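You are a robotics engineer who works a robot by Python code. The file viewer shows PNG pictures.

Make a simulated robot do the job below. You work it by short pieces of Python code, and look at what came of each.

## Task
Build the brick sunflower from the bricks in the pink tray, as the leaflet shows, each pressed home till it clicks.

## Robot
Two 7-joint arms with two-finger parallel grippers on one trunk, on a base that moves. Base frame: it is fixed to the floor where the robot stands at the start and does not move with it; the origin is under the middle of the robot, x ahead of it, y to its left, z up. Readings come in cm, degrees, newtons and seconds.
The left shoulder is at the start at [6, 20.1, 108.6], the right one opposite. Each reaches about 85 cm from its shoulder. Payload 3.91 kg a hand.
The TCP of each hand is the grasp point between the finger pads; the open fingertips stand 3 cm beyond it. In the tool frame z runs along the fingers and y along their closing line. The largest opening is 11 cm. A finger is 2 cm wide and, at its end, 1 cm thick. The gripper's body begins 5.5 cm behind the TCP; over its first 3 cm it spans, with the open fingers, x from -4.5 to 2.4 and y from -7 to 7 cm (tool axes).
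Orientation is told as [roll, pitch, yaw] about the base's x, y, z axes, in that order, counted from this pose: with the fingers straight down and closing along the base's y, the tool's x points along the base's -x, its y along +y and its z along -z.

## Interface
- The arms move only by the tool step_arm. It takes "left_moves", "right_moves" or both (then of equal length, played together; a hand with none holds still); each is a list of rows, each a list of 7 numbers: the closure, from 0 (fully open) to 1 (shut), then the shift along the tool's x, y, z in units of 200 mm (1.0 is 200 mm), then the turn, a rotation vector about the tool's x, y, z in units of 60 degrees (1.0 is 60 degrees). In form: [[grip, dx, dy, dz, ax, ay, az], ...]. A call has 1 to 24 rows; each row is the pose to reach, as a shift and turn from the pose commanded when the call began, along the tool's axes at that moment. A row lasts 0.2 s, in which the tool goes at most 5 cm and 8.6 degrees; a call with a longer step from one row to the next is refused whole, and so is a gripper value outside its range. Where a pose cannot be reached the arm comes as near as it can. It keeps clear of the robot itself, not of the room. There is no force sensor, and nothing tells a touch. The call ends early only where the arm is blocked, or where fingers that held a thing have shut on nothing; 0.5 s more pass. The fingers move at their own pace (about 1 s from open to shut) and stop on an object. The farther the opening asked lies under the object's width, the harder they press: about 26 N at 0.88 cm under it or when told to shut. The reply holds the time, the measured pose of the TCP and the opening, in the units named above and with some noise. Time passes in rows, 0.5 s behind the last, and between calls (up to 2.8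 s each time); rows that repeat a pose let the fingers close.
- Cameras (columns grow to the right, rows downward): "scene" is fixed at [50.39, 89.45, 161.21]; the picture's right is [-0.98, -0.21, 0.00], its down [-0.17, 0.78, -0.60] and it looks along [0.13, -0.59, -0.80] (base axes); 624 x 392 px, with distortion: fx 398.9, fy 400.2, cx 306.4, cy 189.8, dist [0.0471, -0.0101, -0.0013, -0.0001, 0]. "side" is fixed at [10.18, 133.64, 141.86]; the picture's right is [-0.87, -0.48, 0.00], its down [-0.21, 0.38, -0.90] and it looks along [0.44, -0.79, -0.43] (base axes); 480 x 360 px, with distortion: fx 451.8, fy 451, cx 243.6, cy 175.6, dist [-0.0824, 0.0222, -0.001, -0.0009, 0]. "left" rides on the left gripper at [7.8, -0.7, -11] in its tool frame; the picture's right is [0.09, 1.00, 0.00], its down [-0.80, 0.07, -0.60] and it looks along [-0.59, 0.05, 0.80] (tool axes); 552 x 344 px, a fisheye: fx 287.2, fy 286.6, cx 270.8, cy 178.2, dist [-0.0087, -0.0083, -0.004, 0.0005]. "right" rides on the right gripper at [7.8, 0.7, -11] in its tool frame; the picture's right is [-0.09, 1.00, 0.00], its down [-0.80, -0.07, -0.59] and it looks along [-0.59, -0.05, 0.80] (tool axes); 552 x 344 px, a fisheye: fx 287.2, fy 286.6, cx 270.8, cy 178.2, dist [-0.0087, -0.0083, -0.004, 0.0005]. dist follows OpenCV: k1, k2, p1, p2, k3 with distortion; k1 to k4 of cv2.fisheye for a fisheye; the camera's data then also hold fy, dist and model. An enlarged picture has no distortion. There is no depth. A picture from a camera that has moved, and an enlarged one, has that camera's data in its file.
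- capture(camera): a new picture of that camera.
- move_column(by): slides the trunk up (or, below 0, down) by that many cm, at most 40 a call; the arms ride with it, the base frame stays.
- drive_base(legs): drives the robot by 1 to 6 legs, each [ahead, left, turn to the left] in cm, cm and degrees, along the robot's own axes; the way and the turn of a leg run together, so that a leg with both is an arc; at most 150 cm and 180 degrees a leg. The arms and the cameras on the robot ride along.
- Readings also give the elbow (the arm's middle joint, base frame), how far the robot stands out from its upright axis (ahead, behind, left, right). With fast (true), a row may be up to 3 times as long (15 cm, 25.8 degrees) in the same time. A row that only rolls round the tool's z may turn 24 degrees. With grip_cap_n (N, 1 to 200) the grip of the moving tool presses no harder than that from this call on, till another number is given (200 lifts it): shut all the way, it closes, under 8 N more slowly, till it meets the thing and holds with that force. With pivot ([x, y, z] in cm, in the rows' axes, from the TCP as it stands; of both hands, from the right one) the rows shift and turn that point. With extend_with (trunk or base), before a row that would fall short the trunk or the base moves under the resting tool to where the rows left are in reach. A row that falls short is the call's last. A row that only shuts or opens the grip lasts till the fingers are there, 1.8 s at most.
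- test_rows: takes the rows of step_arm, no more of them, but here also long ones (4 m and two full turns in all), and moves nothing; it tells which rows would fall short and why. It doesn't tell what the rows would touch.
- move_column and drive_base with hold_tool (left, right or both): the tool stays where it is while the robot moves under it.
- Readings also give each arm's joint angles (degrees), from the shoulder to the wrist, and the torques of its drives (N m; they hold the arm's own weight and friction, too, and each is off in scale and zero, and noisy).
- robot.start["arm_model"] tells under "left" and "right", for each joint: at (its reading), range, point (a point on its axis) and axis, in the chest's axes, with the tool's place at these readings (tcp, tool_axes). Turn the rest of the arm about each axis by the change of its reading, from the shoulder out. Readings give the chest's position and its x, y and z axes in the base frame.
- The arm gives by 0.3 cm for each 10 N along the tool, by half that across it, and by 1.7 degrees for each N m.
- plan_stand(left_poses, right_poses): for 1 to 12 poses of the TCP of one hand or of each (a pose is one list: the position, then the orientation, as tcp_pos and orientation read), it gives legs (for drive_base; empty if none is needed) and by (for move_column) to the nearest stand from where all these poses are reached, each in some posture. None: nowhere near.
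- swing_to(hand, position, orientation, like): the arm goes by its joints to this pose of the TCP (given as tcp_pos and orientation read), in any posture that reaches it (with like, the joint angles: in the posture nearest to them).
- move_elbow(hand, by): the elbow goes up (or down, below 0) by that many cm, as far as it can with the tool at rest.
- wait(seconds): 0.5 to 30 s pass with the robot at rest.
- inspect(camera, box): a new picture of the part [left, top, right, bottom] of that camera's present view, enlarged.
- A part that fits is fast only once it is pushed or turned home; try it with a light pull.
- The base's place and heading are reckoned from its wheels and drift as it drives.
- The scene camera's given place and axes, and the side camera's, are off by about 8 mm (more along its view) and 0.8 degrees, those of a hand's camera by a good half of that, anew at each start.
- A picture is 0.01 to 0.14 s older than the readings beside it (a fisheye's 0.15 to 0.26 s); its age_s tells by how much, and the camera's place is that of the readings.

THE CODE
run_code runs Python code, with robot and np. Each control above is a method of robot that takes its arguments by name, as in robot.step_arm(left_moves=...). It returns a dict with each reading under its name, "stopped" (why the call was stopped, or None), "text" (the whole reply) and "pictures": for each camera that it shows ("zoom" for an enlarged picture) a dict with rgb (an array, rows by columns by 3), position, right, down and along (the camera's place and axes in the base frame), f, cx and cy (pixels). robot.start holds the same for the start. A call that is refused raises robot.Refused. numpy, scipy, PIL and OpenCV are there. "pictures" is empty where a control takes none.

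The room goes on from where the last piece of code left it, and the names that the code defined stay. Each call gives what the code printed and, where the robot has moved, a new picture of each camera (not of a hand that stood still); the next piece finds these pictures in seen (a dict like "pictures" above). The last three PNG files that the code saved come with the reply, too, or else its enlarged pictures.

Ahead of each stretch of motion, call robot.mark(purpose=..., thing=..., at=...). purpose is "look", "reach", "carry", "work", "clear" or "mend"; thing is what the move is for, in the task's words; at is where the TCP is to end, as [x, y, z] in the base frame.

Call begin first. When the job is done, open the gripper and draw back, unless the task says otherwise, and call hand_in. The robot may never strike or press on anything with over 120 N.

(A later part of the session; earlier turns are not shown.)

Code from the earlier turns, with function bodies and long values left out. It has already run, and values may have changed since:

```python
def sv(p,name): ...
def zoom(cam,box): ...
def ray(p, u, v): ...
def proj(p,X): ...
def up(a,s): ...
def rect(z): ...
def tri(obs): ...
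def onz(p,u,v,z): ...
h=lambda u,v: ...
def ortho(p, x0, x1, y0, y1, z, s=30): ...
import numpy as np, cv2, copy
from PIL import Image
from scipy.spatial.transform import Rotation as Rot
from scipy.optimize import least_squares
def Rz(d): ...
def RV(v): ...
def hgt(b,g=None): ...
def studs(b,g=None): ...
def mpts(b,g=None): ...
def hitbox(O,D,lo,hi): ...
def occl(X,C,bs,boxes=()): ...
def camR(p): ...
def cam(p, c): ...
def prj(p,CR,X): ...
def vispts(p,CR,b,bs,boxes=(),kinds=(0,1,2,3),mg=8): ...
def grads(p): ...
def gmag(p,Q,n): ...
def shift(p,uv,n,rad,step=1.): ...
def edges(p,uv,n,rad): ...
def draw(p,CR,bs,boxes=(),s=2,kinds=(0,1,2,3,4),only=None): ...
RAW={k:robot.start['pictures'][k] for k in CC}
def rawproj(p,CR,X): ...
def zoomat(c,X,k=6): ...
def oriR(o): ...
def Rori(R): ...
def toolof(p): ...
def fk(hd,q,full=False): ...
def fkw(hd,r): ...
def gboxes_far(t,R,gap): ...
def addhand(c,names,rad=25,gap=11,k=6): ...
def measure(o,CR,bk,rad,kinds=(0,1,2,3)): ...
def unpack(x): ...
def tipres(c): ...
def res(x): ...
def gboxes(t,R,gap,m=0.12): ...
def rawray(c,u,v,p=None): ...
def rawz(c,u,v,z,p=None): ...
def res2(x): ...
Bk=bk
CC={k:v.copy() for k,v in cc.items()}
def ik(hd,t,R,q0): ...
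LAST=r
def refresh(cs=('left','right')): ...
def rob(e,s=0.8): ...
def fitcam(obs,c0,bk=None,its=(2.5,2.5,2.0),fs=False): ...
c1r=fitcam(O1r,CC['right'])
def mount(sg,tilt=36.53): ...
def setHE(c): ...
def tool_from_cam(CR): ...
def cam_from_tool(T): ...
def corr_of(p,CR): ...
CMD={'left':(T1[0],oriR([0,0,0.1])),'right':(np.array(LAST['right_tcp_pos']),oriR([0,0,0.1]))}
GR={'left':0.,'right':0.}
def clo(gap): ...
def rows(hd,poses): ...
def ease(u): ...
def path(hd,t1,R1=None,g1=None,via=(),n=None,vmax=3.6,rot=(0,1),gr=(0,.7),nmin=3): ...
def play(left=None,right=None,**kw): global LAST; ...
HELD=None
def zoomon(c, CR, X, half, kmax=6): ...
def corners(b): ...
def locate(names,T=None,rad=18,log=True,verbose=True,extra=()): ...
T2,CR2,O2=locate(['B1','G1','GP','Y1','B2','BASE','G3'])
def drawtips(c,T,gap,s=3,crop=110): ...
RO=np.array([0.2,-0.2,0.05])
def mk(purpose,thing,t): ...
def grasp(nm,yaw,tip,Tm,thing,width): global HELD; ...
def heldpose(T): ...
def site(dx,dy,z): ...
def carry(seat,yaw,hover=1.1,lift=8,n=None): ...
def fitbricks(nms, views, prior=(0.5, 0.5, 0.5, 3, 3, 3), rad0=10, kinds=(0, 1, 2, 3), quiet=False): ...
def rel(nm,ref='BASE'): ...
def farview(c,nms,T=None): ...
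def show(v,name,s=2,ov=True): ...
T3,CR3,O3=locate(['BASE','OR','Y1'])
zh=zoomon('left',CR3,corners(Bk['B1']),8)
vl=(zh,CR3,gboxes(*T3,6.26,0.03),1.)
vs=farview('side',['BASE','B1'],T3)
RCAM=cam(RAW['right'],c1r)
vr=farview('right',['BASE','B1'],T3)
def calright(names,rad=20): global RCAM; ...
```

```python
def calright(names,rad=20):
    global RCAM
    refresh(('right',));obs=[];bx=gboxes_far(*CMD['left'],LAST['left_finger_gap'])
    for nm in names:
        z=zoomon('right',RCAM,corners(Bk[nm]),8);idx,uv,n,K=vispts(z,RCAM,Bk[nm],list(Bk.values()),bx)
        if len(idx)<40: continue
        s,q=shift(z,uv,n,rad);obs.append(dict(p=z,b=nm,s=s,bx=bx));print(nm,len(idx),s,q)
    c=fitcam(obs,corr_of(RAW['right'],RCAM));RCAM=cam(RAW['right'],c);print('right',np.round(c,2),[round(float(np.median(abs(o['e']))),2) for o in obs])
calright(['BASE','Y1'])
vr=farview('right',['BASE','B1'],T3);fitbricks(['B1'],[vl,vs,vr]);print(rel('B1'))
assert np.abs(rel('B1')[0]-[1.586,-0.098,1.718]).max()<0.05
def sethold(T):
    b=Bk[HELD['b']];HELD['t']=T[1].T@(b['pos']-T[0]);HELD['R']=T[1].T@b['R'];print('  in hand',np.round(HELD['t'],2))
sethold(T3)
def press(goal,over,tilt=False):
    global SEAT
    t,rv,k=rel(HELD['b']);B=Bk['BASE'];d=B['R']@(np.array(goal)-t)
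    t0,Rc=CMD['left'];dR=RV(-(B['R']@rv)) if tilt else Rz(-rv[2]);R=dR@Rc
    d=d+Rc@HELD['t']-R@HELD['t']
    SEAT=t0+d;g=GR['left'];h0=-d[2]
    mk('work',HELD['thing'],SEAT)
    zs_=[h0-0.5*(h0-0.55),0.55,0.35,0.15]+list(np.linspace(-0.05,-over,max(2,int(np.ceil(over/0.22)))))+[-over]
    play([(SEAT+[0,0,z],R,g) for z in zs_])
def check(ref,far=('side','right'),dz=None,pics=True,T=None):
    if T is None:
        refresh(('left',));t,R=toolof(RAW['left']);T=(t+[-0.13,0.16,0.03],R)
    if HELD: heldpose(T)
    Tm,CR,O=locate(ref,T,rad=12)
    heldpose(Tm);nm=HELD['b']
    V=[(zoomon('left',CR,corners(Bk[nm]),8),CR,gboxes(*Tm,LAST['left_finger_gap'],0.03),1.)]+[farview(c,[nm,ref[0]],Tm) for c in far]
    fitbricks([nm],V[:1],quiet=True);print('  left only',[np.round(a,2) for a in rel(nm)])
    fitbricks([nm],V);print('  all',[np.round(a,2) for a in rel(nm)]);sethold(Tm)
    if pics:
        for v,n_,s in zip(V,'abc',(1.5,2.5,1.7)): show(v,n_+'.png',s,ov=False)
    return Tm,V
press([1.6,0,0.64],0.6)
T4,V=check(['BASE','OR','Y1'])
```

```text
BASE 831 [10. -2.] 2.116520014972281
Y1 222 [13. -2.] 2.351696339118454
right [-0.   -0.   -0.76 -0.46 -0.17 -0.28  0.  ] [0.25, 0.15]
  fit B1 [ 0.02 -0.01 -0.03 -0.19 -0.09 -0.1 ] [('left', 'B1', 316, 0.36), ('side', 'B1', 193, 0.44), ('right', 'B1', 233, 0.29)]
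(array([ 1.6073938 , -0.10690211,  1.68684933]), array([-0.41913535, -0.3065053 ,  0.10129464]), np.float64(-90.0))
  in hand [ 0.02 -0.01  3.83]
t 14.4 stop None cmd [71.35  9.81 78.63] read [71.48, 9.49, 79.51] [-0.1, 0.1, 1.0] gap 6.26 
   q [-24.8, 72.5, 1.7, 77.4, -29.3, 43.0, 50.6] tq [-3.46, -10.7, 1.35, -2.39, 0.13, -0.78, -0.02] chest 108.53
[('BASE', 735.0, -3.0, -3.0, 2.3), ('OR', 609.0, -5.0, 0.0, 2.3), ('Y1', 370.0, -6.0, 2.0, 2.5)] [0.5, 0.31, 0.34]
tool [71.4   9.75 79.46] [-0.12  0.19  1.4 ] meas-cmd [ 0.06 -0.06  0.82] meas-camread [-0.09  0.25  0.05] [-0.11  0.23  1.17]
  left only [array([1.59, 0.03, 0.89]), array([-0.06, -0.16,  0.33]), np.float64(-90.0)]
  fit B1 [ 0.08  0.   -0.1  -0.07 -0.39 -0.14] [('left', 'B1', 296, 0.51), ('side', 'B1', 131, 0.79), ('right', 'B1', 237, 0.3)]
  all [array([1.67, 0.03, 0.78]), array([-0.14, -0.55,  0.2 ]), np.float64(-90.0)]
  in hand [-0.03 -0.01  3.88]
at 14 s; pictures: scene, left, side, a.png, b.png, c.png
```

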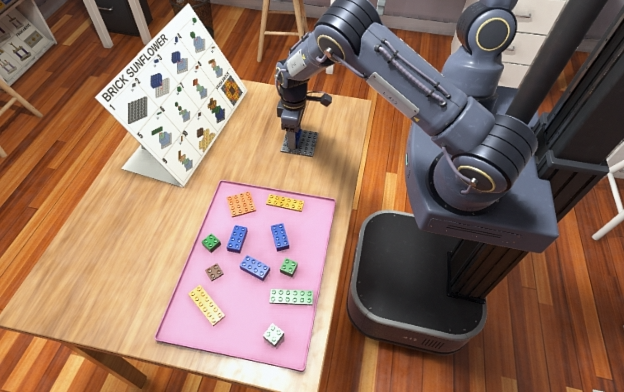

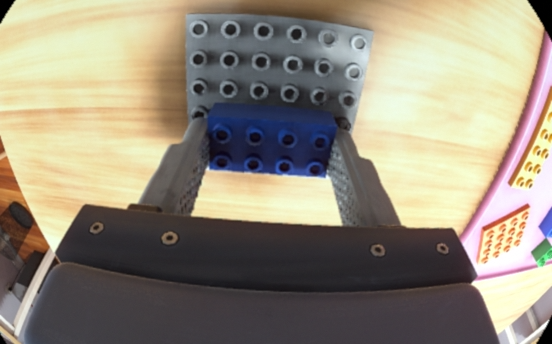

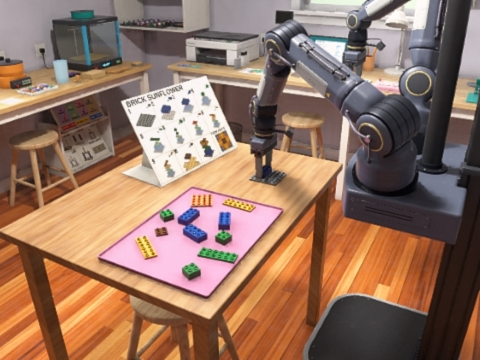

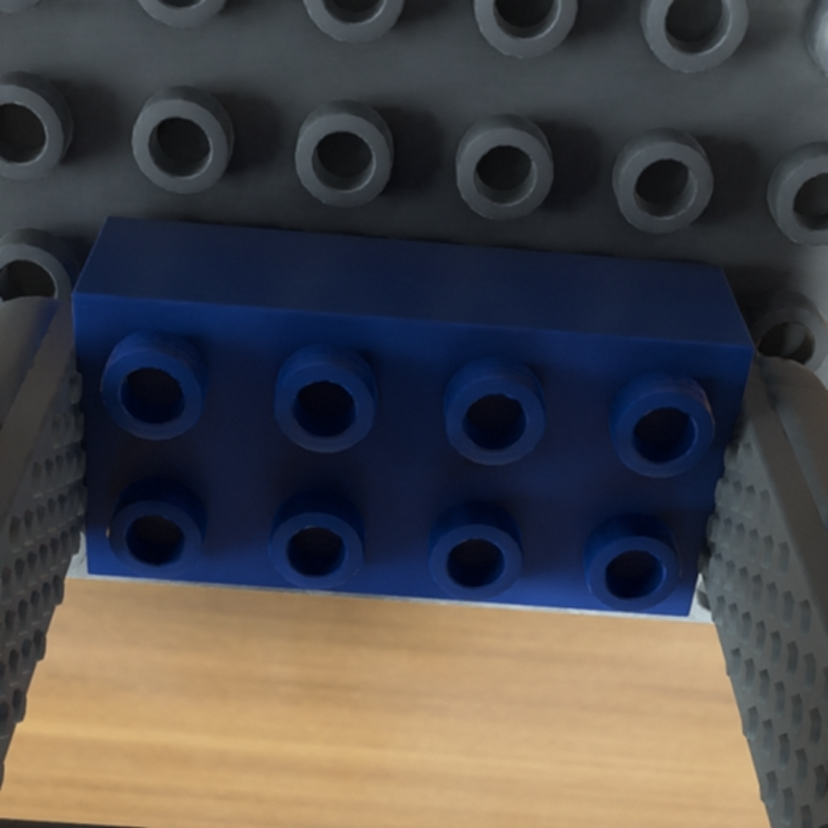

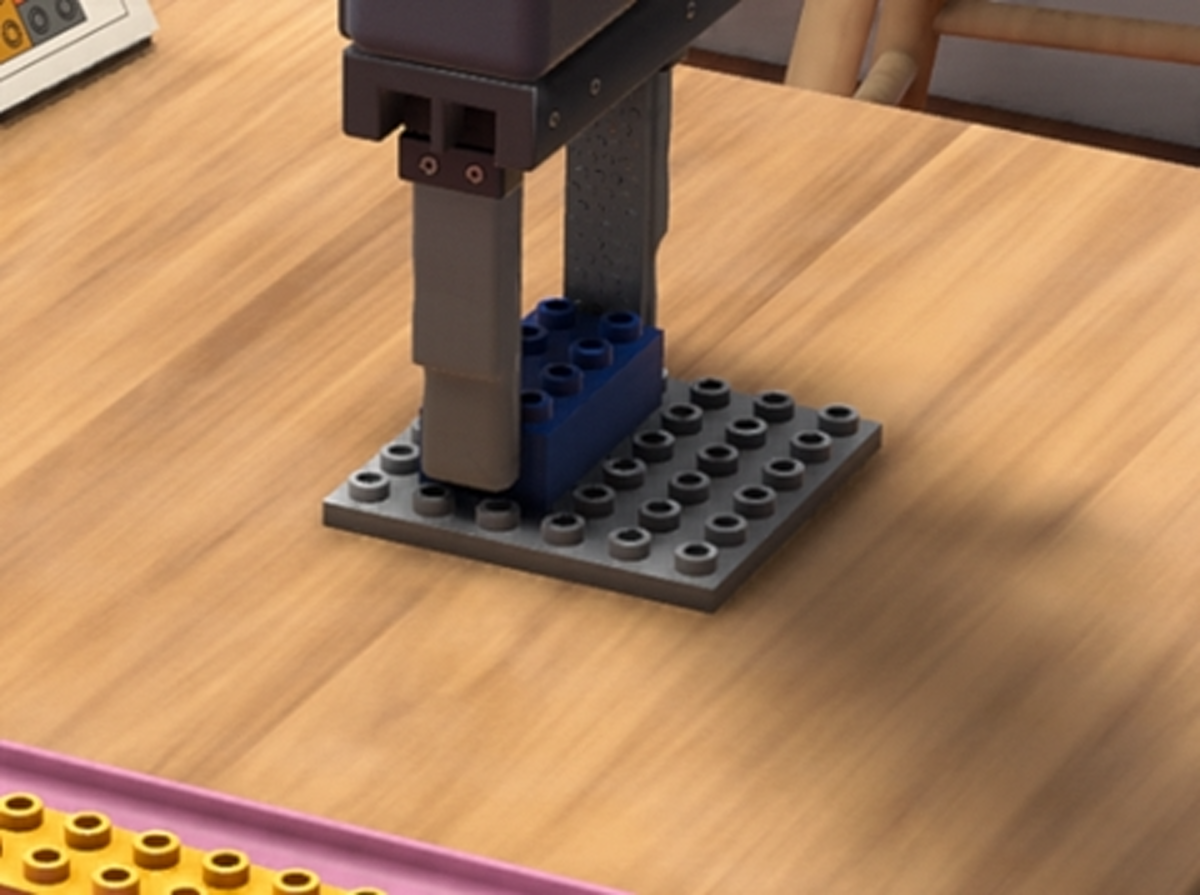

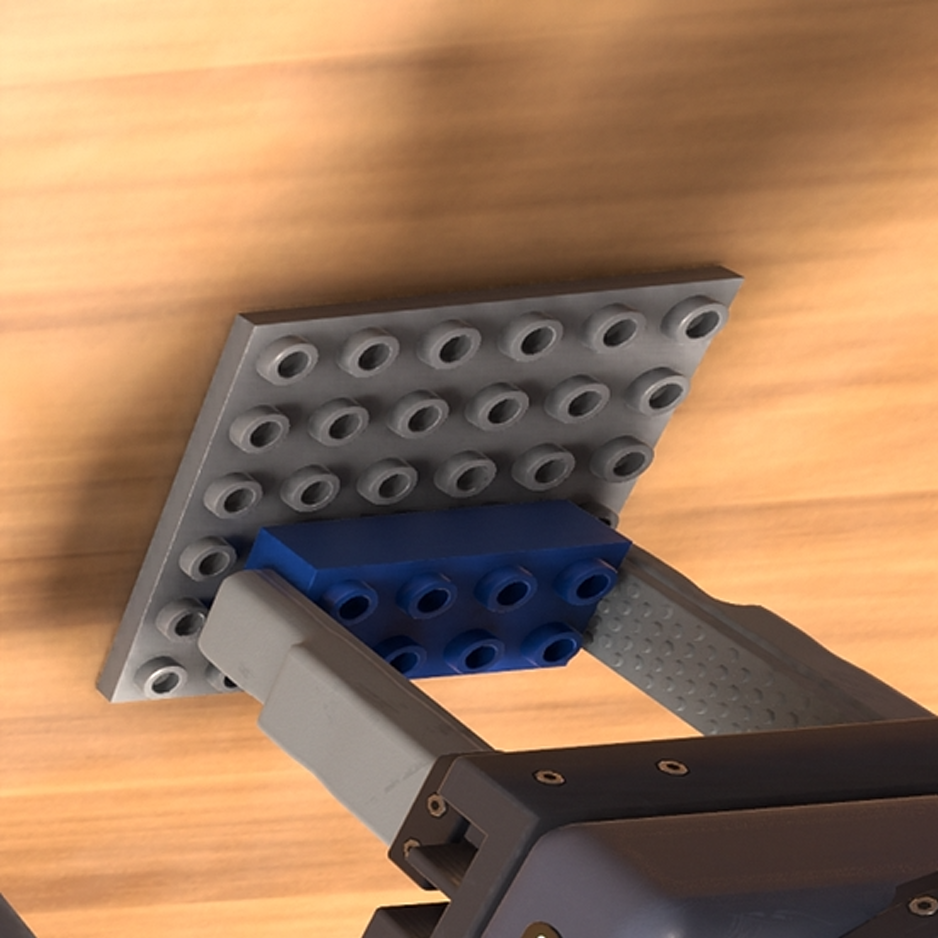

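```python
def tie(v,refs,rad=8):
    p,CR,bx,w=v;V={k:vispts(p,CR,Bk[k],list(Bk.values()),bx) for k in refs};V={k:a for k,a in V.items() if len(a[0])>5}
    if not V: return v
    s=shift(p,np.concatenate([a[1] for a in V.values()]),np.concatenate([a[2] for a in V.values()]),rad)[0].astype(float)
    uv=np.concatenate([a[1] for a in V.values()]);n=np.concatenate([a[2] for a in V.values()])
    for r_ in (2.5,2):
        q,ok=edges(p,uv+s,n,r_);s=least_squares(lambda s:rob(((uv+s-q)*n).sum(1)[ok]),s).x
    p=dict(p);p['cx']+=s[0];p['cy']+=s[1];print('  tie',p['cam'],np.round(s,2),len(uv))
    return (p,CR,bx,w)
V2=[V[0]]+[tie(v,['BASE']) for v in V[1:]]
fitbricks(['B1'],V2);print(rel('B1'))
def jac(q):
    t,R,P,A=fk('left',q,True);t=t+R@[0,0,3];return np.cross(A,(t-P)/100)
dq=np.array(LAST['left_joint torques'])-[-5.83,-16.9,2.23,-4.7,0.17,0.05,0.04]
J=jac(LAST['left_joint angles']);print(np.round(J[:,2],3),dq,np.linalg.lstsq(J,dq,rcond=None)[0])
print(LAST['chest axes'])
def gam(a,g=0.55): return (255*(a/255.)**g).astype(np.uint8)
Image.fromarray(gam(up(V[1][0]['rgb'][110:250,120:360],5))).save('a.png');Image.fromarray(gam(up(V[2][0]['rgb'][230:430,80:400],4))).save('b.png')
```

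```text
tie side [ 1.61 -0.06] 816
  tie right [-2.29 -0.52] 784
  fit B1 [-0.06  0.    0.08  0.13  0.34  0.1 ] [('left', 'B1', 320, 0.37), ('side', 'B1', 153, 1.09), ('right', 'B1', 241, 0.39)]
(array([1.60538261, 0.03448303, 0.8601205 ]), array([ 0.00057127, -0.21311555,  0.29566207]), np.float64(-90.0))
[-0.147 -0.474  0.102 -0.185  0.    -0.     0.   ] [ 2.37  6.2  -0.88  2.31 -0.04 -0.83 -0.06] [  1.16748874  -0.98601017 -14.36598078]
[[1.0, -0.0007, -0.0008], [0.0007, 1.0, 0.0008], [0.0008, -0.0008, 1.0]]
at 14 s; pictures: a.png, b.png
```

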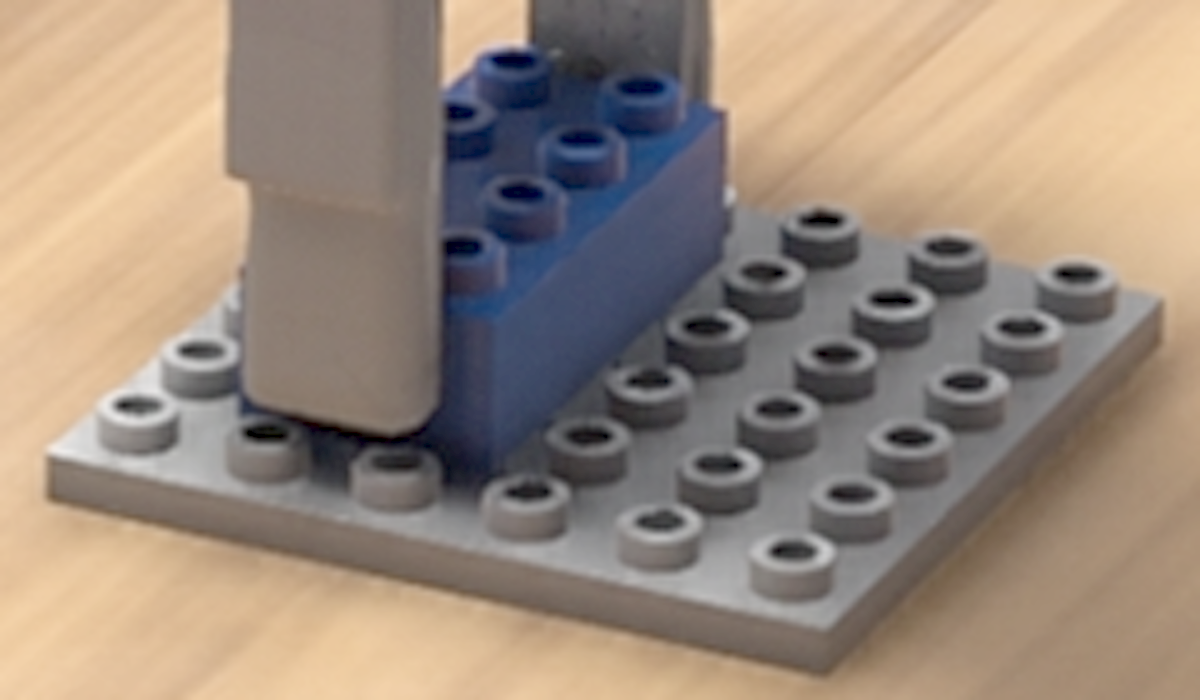

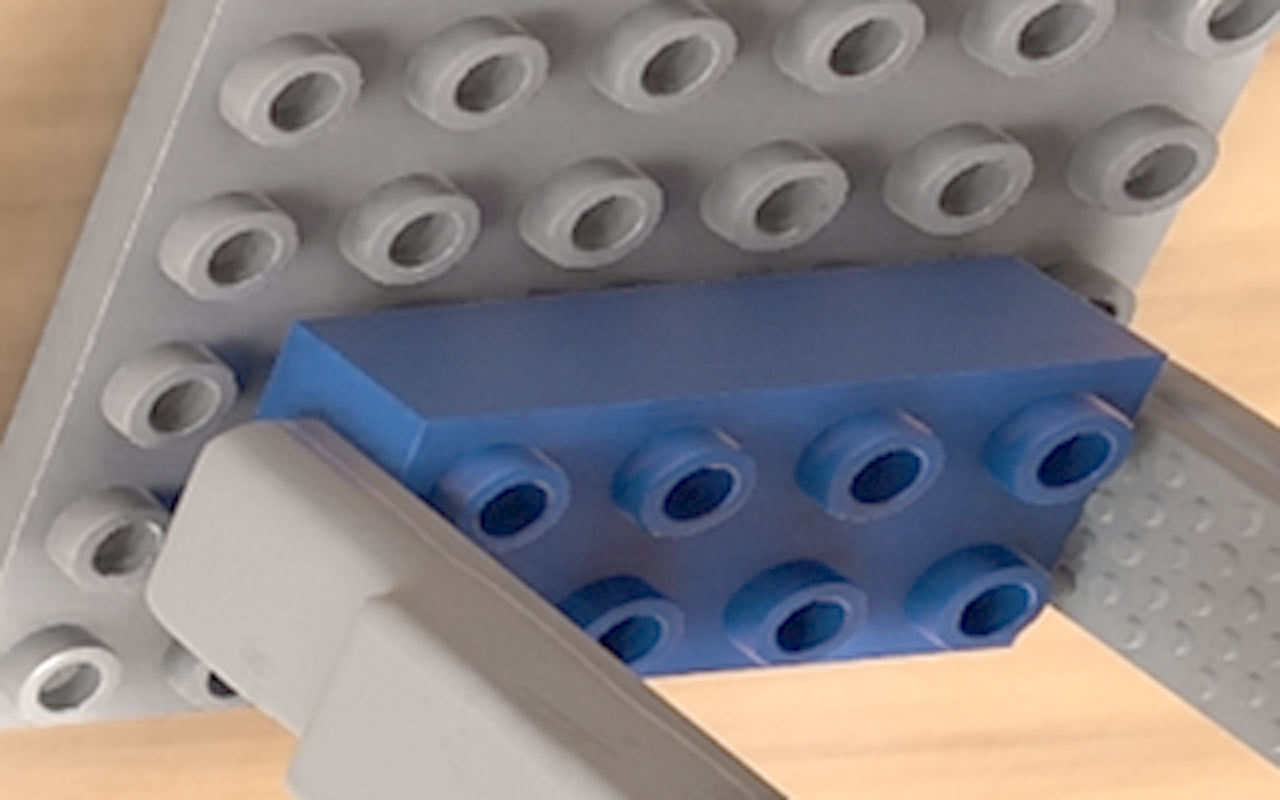

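```python
BUILT=['BASE']
def check(ref,far=('side','right'),pics=True,T=None):
    if T is None:
        refresh(('left',));t,R=toolof(RAW['left']);T=(t+[-0.11,0.2,0.05],R)
    heldpose(T)
    Tm,CR,O=locate(ref,T,rad=12)
    heldpose(Tm);nm=HELD['b']
    V=[(zoomon('left',CR,corners(Bk[nm]),8),CR,gboxes(*Tm,LAST['left_finger_gap'],0.03),1.)]
    fitbricks([nm],V[:1],quiet=True);print('  left only',[np.round(a,2) for a in rel(nm)])
    V+=[tie(farview(c,[nm]+BUILT,Tm),BUILT) for c in far]
    fitbricks([nm],V);print('  all',[np.round(a,2) for a in rel(nm)]);sethold(Tm)
    if pics:
        for v,n_,s in zip(V,'abc',(1.5,2.5,1.7)): Image.fromarray(gam(up(v[0]['rgb'],s),.7)).save(n_+'.png')
    return Tm,V
def toz(z,n=3,hold=1):
    t0,R=CMD['left'];e=SEAT+[0,0,z]
    return [(t0+(e-t0)*k/n,R,GR['left']) for k in list(range(1,n+1))+[n]*hold]
play(toz(-1.25))
T4,V=check(['BASE','OR','Y1'])
```

```text
t 15.3 stop None cmd [71.35  9.81 77.98] read [71.54, 9.46, 79.25] [0.0, 0.1, 1.0] gap 6.26 
   q [-24.8, 72.8, 1.7, 77.0, -29.3, 43.1, 50.4] tq [-2.06, -6.41, 0.0, -1.94, -0.13, -1.44, -0.01] chest 108.57
[('BASE', 749.0, -1.0, -2.0, 2.0), ('OR', 609.0, -2.0, 5.0, 2.0), ('Y1', 367.0, 0.0, 6.0, 2.4)] [0.51, 0.31, 0.38]
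tool [71.41  9.75 79.23] [-0.09  0.24  1.4 ] meas-cmd [ 0.06 -0.06  1.24] meas-camread [-0.07  0.26 -0.01] [0.05 0.2  1.06]
  left only [array([1.59, 0.03, 0.65]), array([ 0.07, -0.05,  0.33]), np.float64(-90.0)]
  tie side [ 1.6  -0.33] 790
  tie right [-2.84 -0.45] 777
  fit B1 [ 0.02 -0.01 -0.03 -0.14 -0.06 -0.1 ] [('left', 'B1', 319, 0.39), ('side', 'B1', 185, 0.5), ('right', 'B1', 233, 0.29)]
  all [array([1.61, 0.03, 0.62]), array([-0.06, -0.11,  0.24]), np.float64(-90.0)]
  in hand [ 0.03 -0.01  3.81]
at 15 s; pictures: scene, side, a.png, b.png, c.png
```

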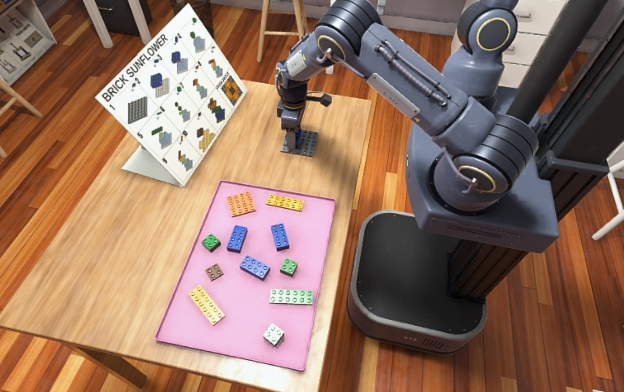

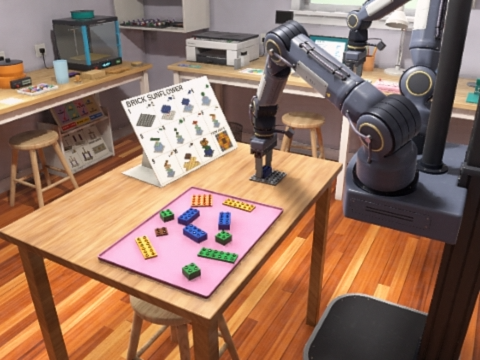

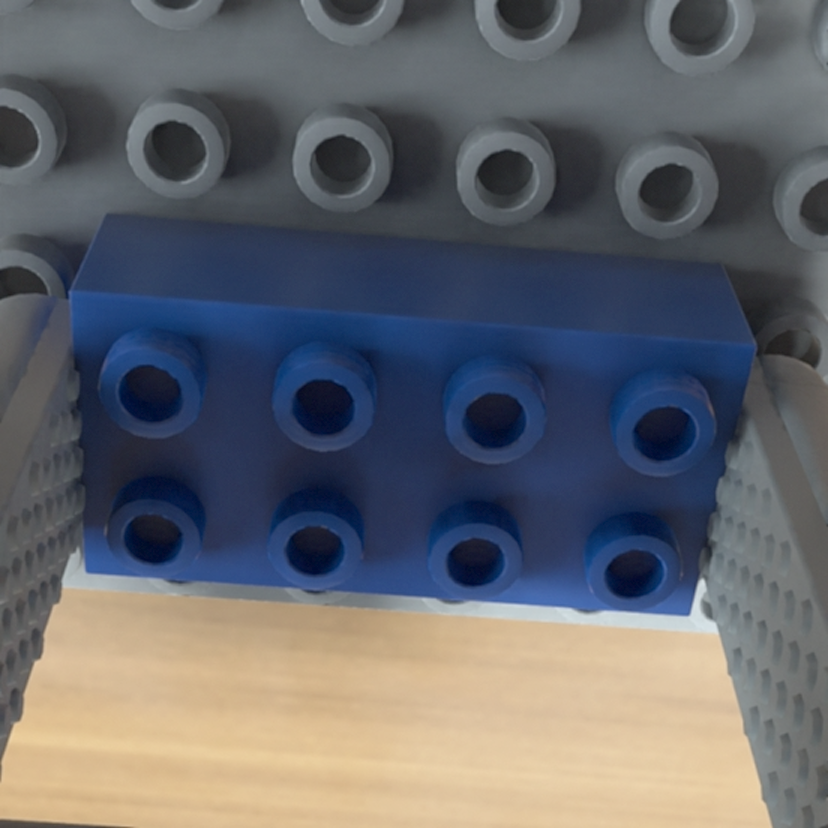

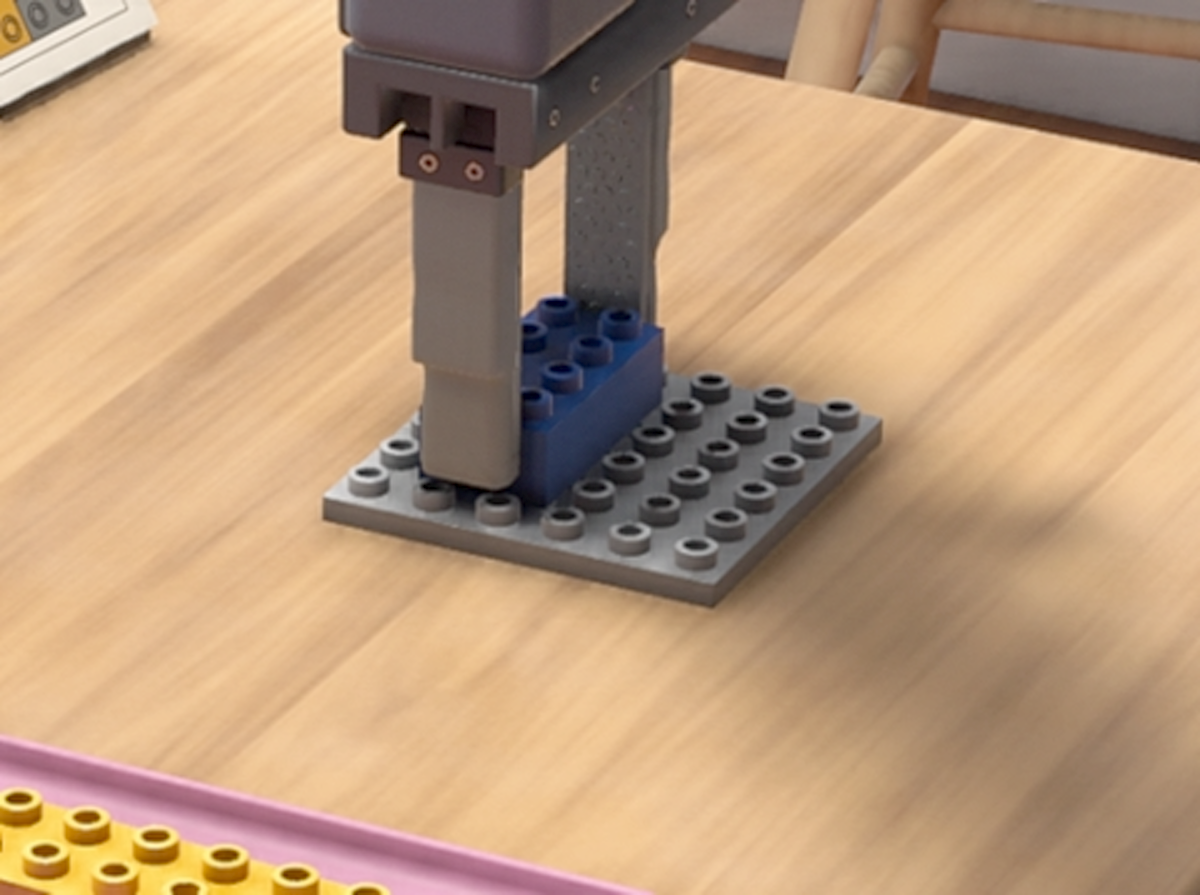

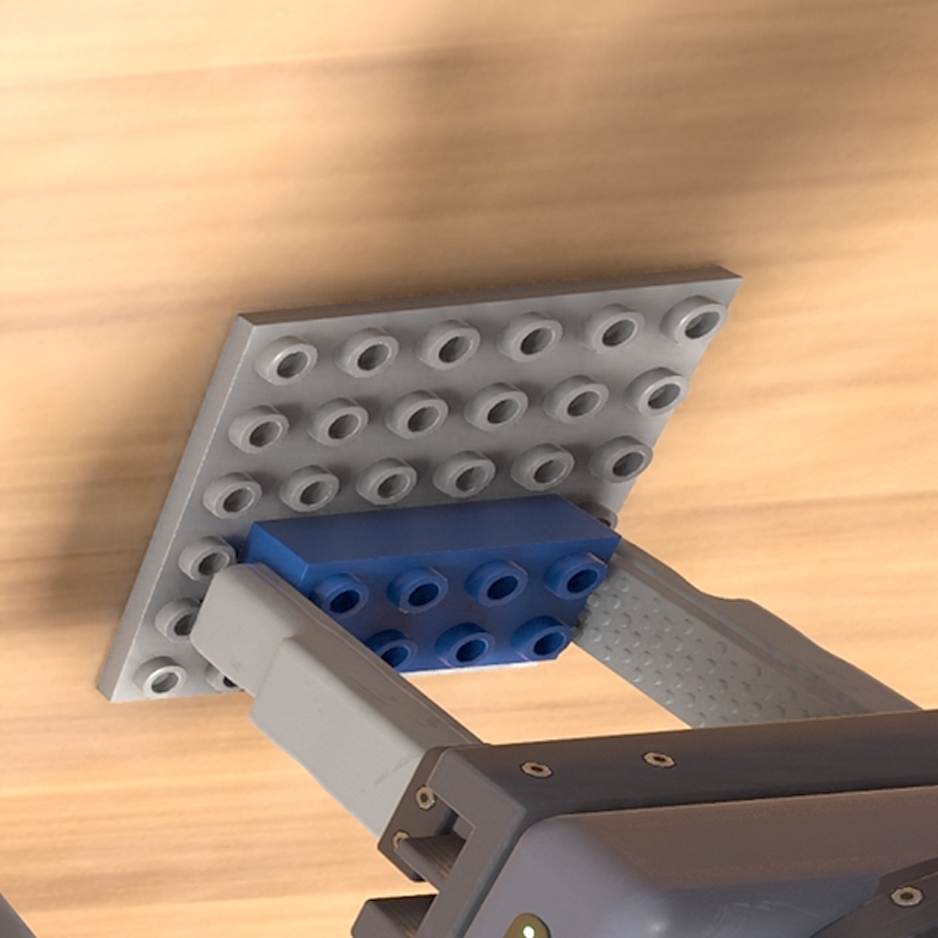

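```python
play(toz(0.3,3,0))
T5,V=check(['BASE'],pics=False)
```

```text
t 16.3 stop None cmd [71.35  9.81 79.53] read [71.56, 9.45, 79.76] [-0.2, 0.1, 1.0] gap 6.26 
   q [-24.9, 72.0, 1.7, 77.8, -29.1, 43.0, 50.4] tq [-5.58, -17.46, 2.26, -4.64, 0.14, 0.02, -0.02] chest 108.6
[('BASE', 725.0, -3.0, -1.0, 1.4)] [0.58]
tool [71.41  9.72 79.63] [-0.14  0.73  1.11] meas-cmd [ 0.07 -0.09  0.1 ] meas-camread [-0.05  0.26  0.06] [-0.25  0.22  1.18]
  left only [array([ 1.56, -0.01,  1.06]), array([-0.04,  0.5 ,  0.02]), np.float64(-90.0)]
  tie side [ 1.21 -5.89] 824
  tie right [ 2.3 -0.3] 787
  fit B1 [ 0.18  0.09 -0.2   2.32 -1.77  1.32] [('left', 'B1', 231, 0.63), ('side', 'B1', 113, 0.81), ('right', 'B1', 87, 0.83)]
  all [array([1.74, 0.08, 0.86]), array([ 2.23, -1.33,  1.35]), np.float64(-90.0)]
  in hand [-0.13  0.08  3.98]
at 16 s; pictures: scene, left, side, 170_zoom.png, 171_zoom.png, 173_zoom.png
```

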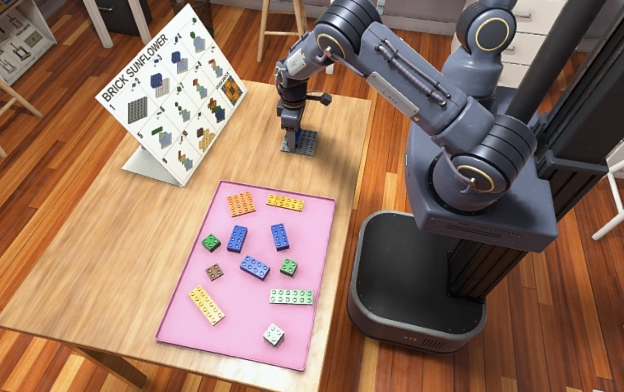

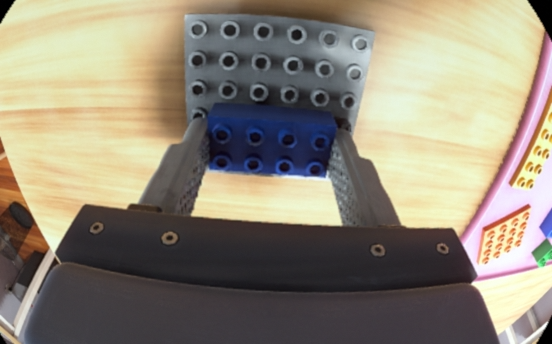

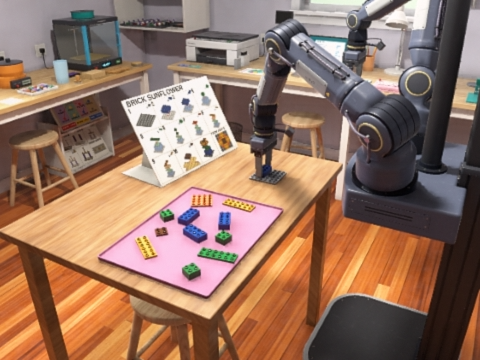

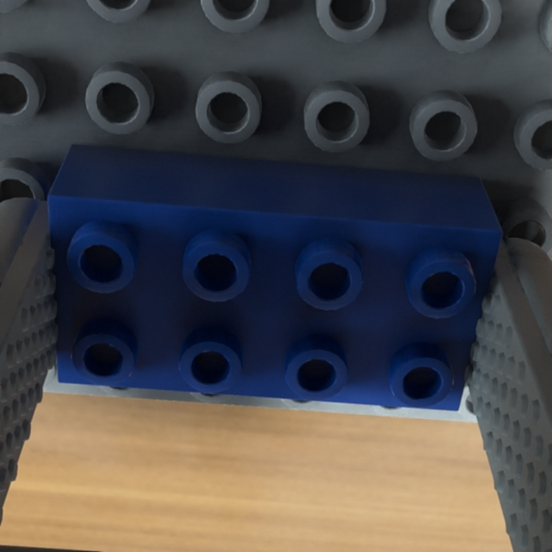

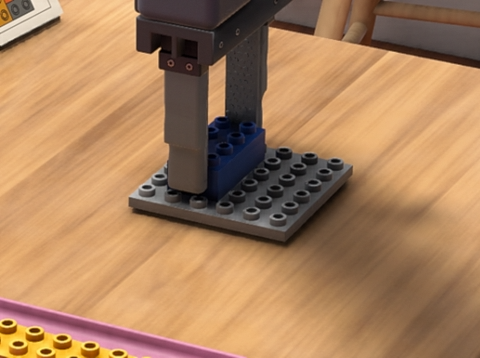

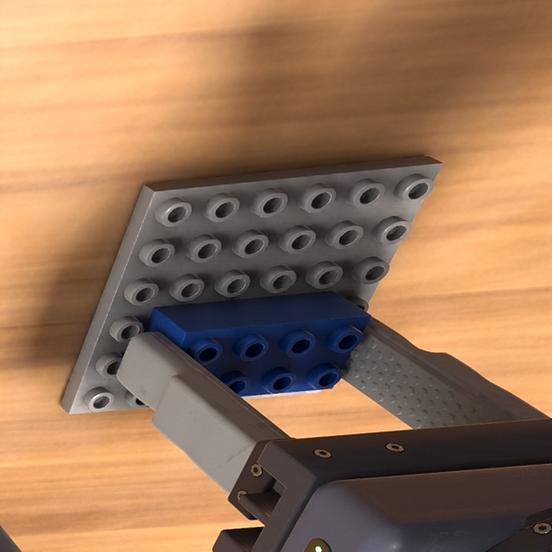

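```python
ST={}
def sync():
    B=Bk['BASE']
    for k,(t,yaw) in ST.items():
        Bk[k]['pos']=B['pos']+B['R']@t;Bk[k]['R']=B['R']@Rz(yaw)
def release(goal,k,gap):
    global HELD
    nm=HELD['b'];ST[nm]=(np.array(goal,float),k);BUILT.append(nm);sync()
    mk('clear',HELD['thing'],SEAT+[0,0,5])
    P=toz(-0.06,2,0);P.append((P[-1][0],P[-1][1],clo(gap)));play(P);HELD=None
def arc(e,R,g=None,top=None,rot=(0.15,0.85),gr=(.25,.7),n=None):
    t0=CMD['left'][0];zt=top or max(e[2],t0[2])+9
    P=path('left',e,R,g,via=[[*t0[:2],(t0[2]+3*zt)/4],[*t0[:2],zt],[*e[:2],zt],[*e[:2],(e[2]+3*zt)/4]],rot=rot,gr=gr,n=n)
    return P
def prof(P):
    t0=CMD['left'][0];e=P[-1][0]
    print('   prof',[(round(float(np.linalg.norm((p[0]-t0)[:2])),1),round(float(np.linalg.norm((p[0]-e)[:2])),1),round(float(p[0][2]),1),int(round(Rori(p[1])[2]))) for p in P])
def goto(nm,yaw,tip,gap,thing,off=(0,0,0),**kw):
    tg=Bk[nm]['pos']+[0,0,3+tip];P=arc(tg-np.array(off),oriR([0,0,yaw]),clo(gap),**kw);prof(P)
    tx=robot.test_rows(left_moves=rows('left',P))['text']
    assert tx=='every row is in reach',tx
    mk('reach',thing,tg);play(P)
def refit(cs=('scene','side')):
    z0=74.79
    V=[farview(c,BUILT) for c in cs]
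    fitbricks(BUILT,V,prior=(.5,.5,.0001,.0001,.0001,3))
    B=Bk['BASE'];B['yaw']=np.degrees(np.arctan2(B['R'][1,0],B['R'][0,0]));print('base',np.round(B['pos'],2),round(B['yaw'],2));sync();return V
release([1.6,0,0.64],90,8.0)
goto('B3',Bk['B3']['yaw']+90,0.75,8.0,'second blue brick')
Tg,_,O=locate(['B3','B4','B2','OR','BR','Y2'])
V=refit();show(V[0],'a.png');Image.fromarray(O[0]['p']['rgb']).save('b.png')
```

```text
t 17.4 stop None cmd [71.35  9.81 79.17] read [71.46, 9.33, 79.23] [-0.1, 0.2, 1.0] gap 7.94 
   q [-24.9, 72.5, 1.5, 77.5, -29.1, 42.8, 50.5] tq [-5.06, -17.34, 2.39, -4.22, 0.11, -0.07, -0.04] chest 108.62
   prof [(0.0, 36.2, 79.5, 1), (0.0, 36.2, 80.6, 1), (0.3, 35.9, 82.1, 1), (1.5, 34.7, 83.8, 1), (3.7, 32.5, 85.1, 1), (6.5, 29.8, 85.9, 1), (9.6, 26.6, 86.4, 1), (12.9, 23.3, 86.7, 1), (16.4, 19.8, 86.9, 1), (19.9, 16.3, 86.9, 1), (23.4, 12.8, 86.7, 1), (26.8, 9.5, 86.4, 1), (29.9, 6.4, 85.8, 1), (32.6, 3.6, 85.0, 1), (34.8, 1.4, 83.7, 1), (35.9, 0.3, 81.9, 1), (36.2, 0.0, 80.3, 1), (36.2, 0.0, 79.3, 1), (36.2, 0.0, 79.0, 1)]
t 21.6 stop None cmd [76.76 45.64 78.97] read [76.95, 45.3, 79.06] [-0.2, 0.3, 0.6] gap 7.94 
   q [15.5, 58.2, 1.0, 78.4, -30.5, 42.5, 8.2] tq [-6.11, -17.44, 2.05, -4.03, 0.02, -0.11, 0.04] chest 108.61
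[('B3', 360.0, 3.0, -3.0, 2.6), ('B4', 363.0, 1.0, -2.0, 2.4), ('B2', 143.0, 4.0, -1.0, 2.2), ('OR', 389.0, 5.0, -2.0, 2.7), ('BR', 72.0, 7.0, -2.0, 2.6), ('Y2', 470.0, 4.0, 0.0, 2.3)] [0.43, 0.27, 0.7, 0.2, 0.36, 0.25]
tool [76.79 45.6  79.02] [-0.27  0.32  0.69] meas-cmd [ 0.03 -0.04  0.05] meas-camread [0.06 0.35 0.04] [-0.3   0.42  0.64]
  fit BASE [-0.01 -0.07  0.    0.    0.    0.17] [('scene', 'BASE', 124, 0.77), ('scene', 'B1', 75, 0.63), ('side', 'BASE', 840, 0.4), ('side', 'B1', 353, 0.37)]
base [69.75  9.6  74.79] 1.51
at 22 s; pictures: scene, left, side, a.png, b.png
```

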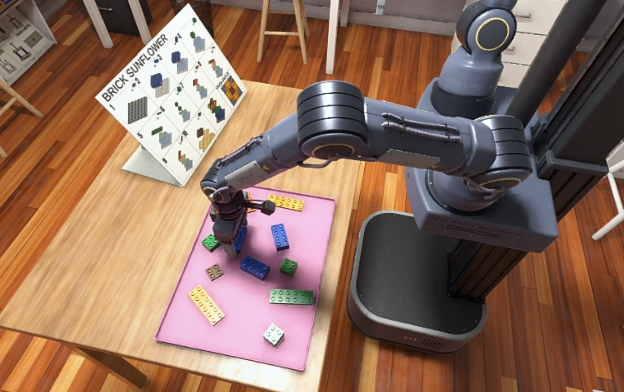

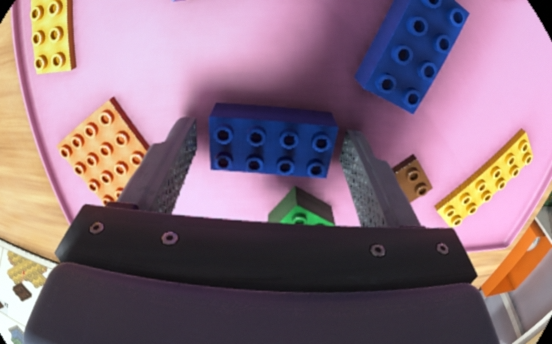

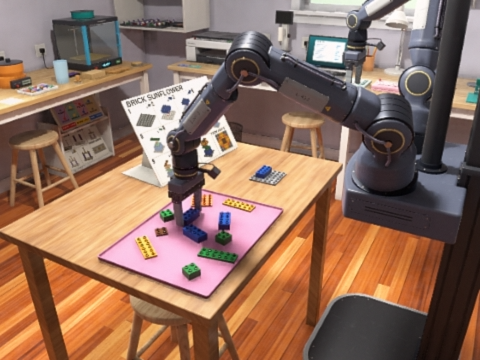

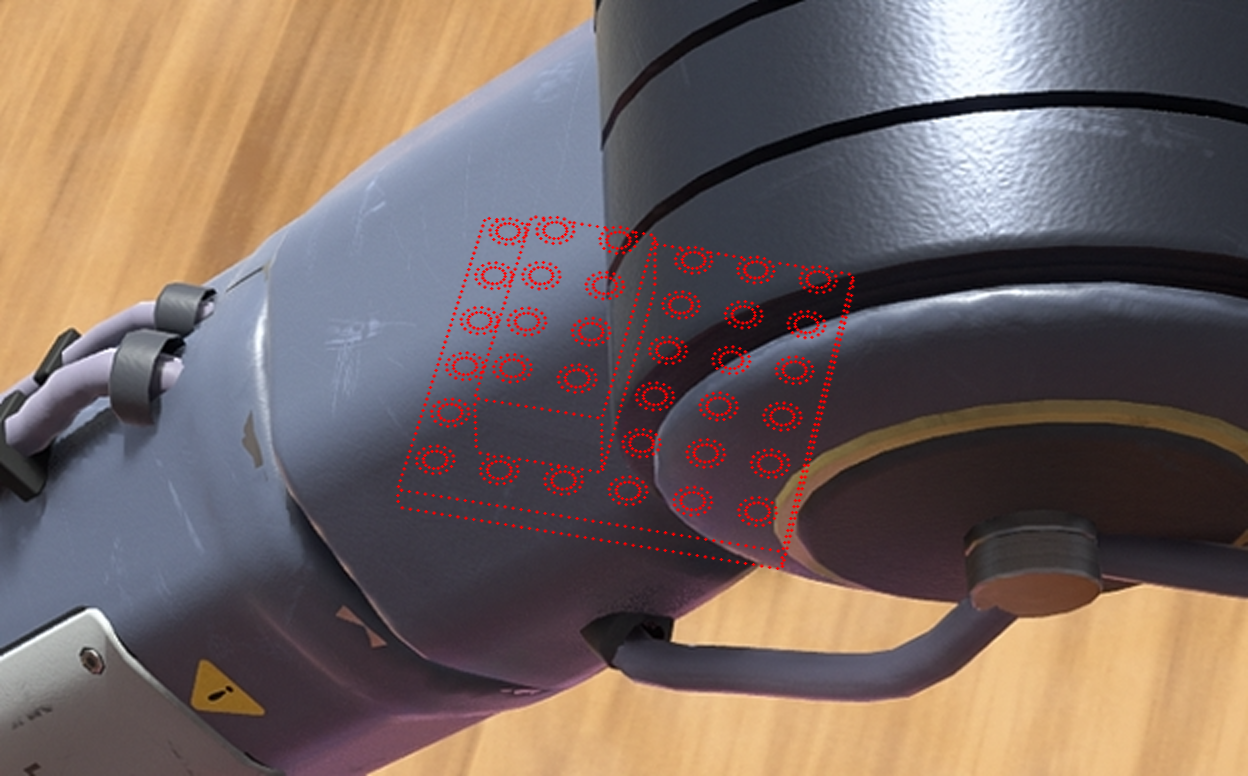

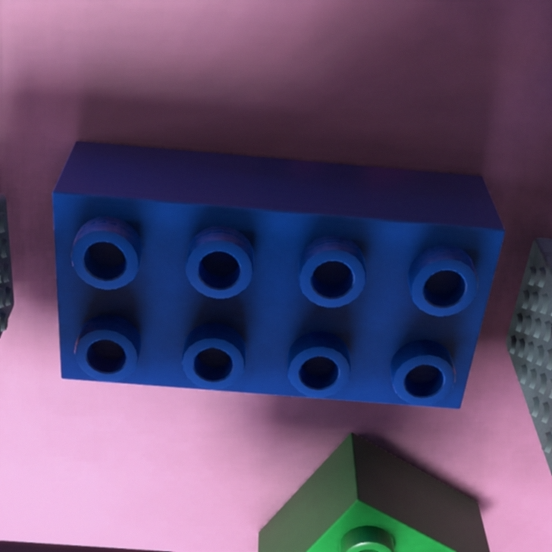

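```python
V=refit(('side',))
def shut(nm,Tm,thing,width):
    global HELD
    b=Bk[nm];r=play([(*CMD['left'],1.0)])
    assert abs(r['left_finger_gap']-width+0.15)<0.3,'gap'
    t=Tm[1].T@(b['pos']-Tm[0]);t[1]=0
    HELD=dict(b=nm,t=t,R=Tm[1].T@b['R'],thing=thing,w=width);print('  held',np.round(t,2))
def carry(goal,dyaw,hover=1.0,side=(0,0),top=None,off=(0.04,-0.06,0.04),**kw):
    R=oriR([0,0,Bk['BASE']['yaw']+dyaw]);tg=site(*goal)-R@HELD['t']
    e=site(goal[0]+side[0],goal[1]+side[1],goal[2]+hover)-R@HELD['t']-np.array(off)
    P=arc(e,R,top=top,**kw);prof(P)
    tx=robot.test_rows(left_moves=rows('left',P))['text']
    assert tx=='every row is in reach',tx
    mk('carry',HELD['thing'],tg);play(P);heldpose(CMD['left'])
shut('B3',Tg,'second blue brick',6.4)
carry([-1.6,0,0.64],0,side=(-0.3,0))
Tm,V=check(['BASE','B1','OR','Y1'],T=CMD['left'])
```

```text
fit BASE [ 0.   -0.    0.    0.    0.   -0.03] [('side', 'BASE', 838, 0.39), ('side', 'B1', 353, 0.37)]
base [69.75  9.6  74.79] 1.48
t 22.9 stop None cmd [76.76 45.64 78.97] read [76.97, 45.31, 79.09] [-0.1, 0.2, 0.7] gap 6.24 
   q [15.4, 58.1, 0.9, 78.6, -30.6, 42.1, 8.4] tq [-5.7, -16.38, 2.03, -4.26, 0.09, 0.09, -0.03] chest 108.61
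  held [0.01 0.   3.8 ]
   prof [(0.0, 37.1, 79.3, 1), (0.0, 37.1, 80.3, 1), (0.2, 37.0, 81.8, 1), (0.9, 36.2, 83.6, 1), (2.7, 34.4, 85.2, 1), (5.3, 31.9, 86.2, 1), (8.2, 28.9, 87.0, 1), (11.4, 25.7, 87.4, 1), (14.8, 22.4, 87.7, 1), (18.2, 18.9, 87.8, 1), (21.6, 15.5, 87.8, 1), (25.0, 12.1, 87.6, 1), (28.2, 8.9, 87.3, 1), (31.2, 5.9, 86.7, 1), (33.8, 3.3, 85.9, 1), (35.8, 1.3, 84.6, 1), (36.9, 0.3, 83.0, 1), (37.1, 0.0, 81.5, 1), (37.1, 0.0, 80.5, 1), (37.1, 0.0, 80.2, 1)]
t 27.4 stop None cmd [67.82  9.61 80.19] read [67.89, 9.36, 80.33] [-0.3, 0.2, 1.0] gap 6.24 
   q [-27.9, 68.8, 0.7, 85.9, -29.5, 38.9, 54.7] tq [-4.75, -15.97, 2.21, -4.23, 0.08, 0.07, -0.04] chest 108.57
[('BASE', 301.0, 6.0, 4.0, 2.1), ('B1', 155.0, 9.0, 5.0, 2.2), ('OR', 519.0, 6.0, 4.0, 2.0), ('Y1', 482.0, 3.0, 2.0, 2.2)] [0.33, 0.54, 0.34, 0.31]
tool [67.77  9.48 80.21] [-0.07  0.39  1.39] meas-cmd [-0.06 -0.13  0.02] meas-camread [-0.12  0.17 -0.07] [-0.26  0.18  1.22]
  left only [array([-1.98, -0.07,  1.69]), array([ 0.1 ,  0.22, -0.05]), np.float64(-90.0)]
  tie side [-0.03  0.28] 752
  tie right [ 0.72 -0.46] 589
  fit B3 [ 0.01 -0.   -0.02 -0.1   0.08 -0.09] [('left', 'B3', 320, 0.41), ('side', 'B3', 168, 0.57), ('right', 'B3', 221, 0.19)]
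  all [array([-1.98, -0.08,  1.67]), array([-0.  ,  0.31, -0.14]), np.float64(-90.0)]
  in hand [-0.03 -0.01  3.75]
at 27 s; pictures: scene, left, side, a.png, b.png, c.png
```

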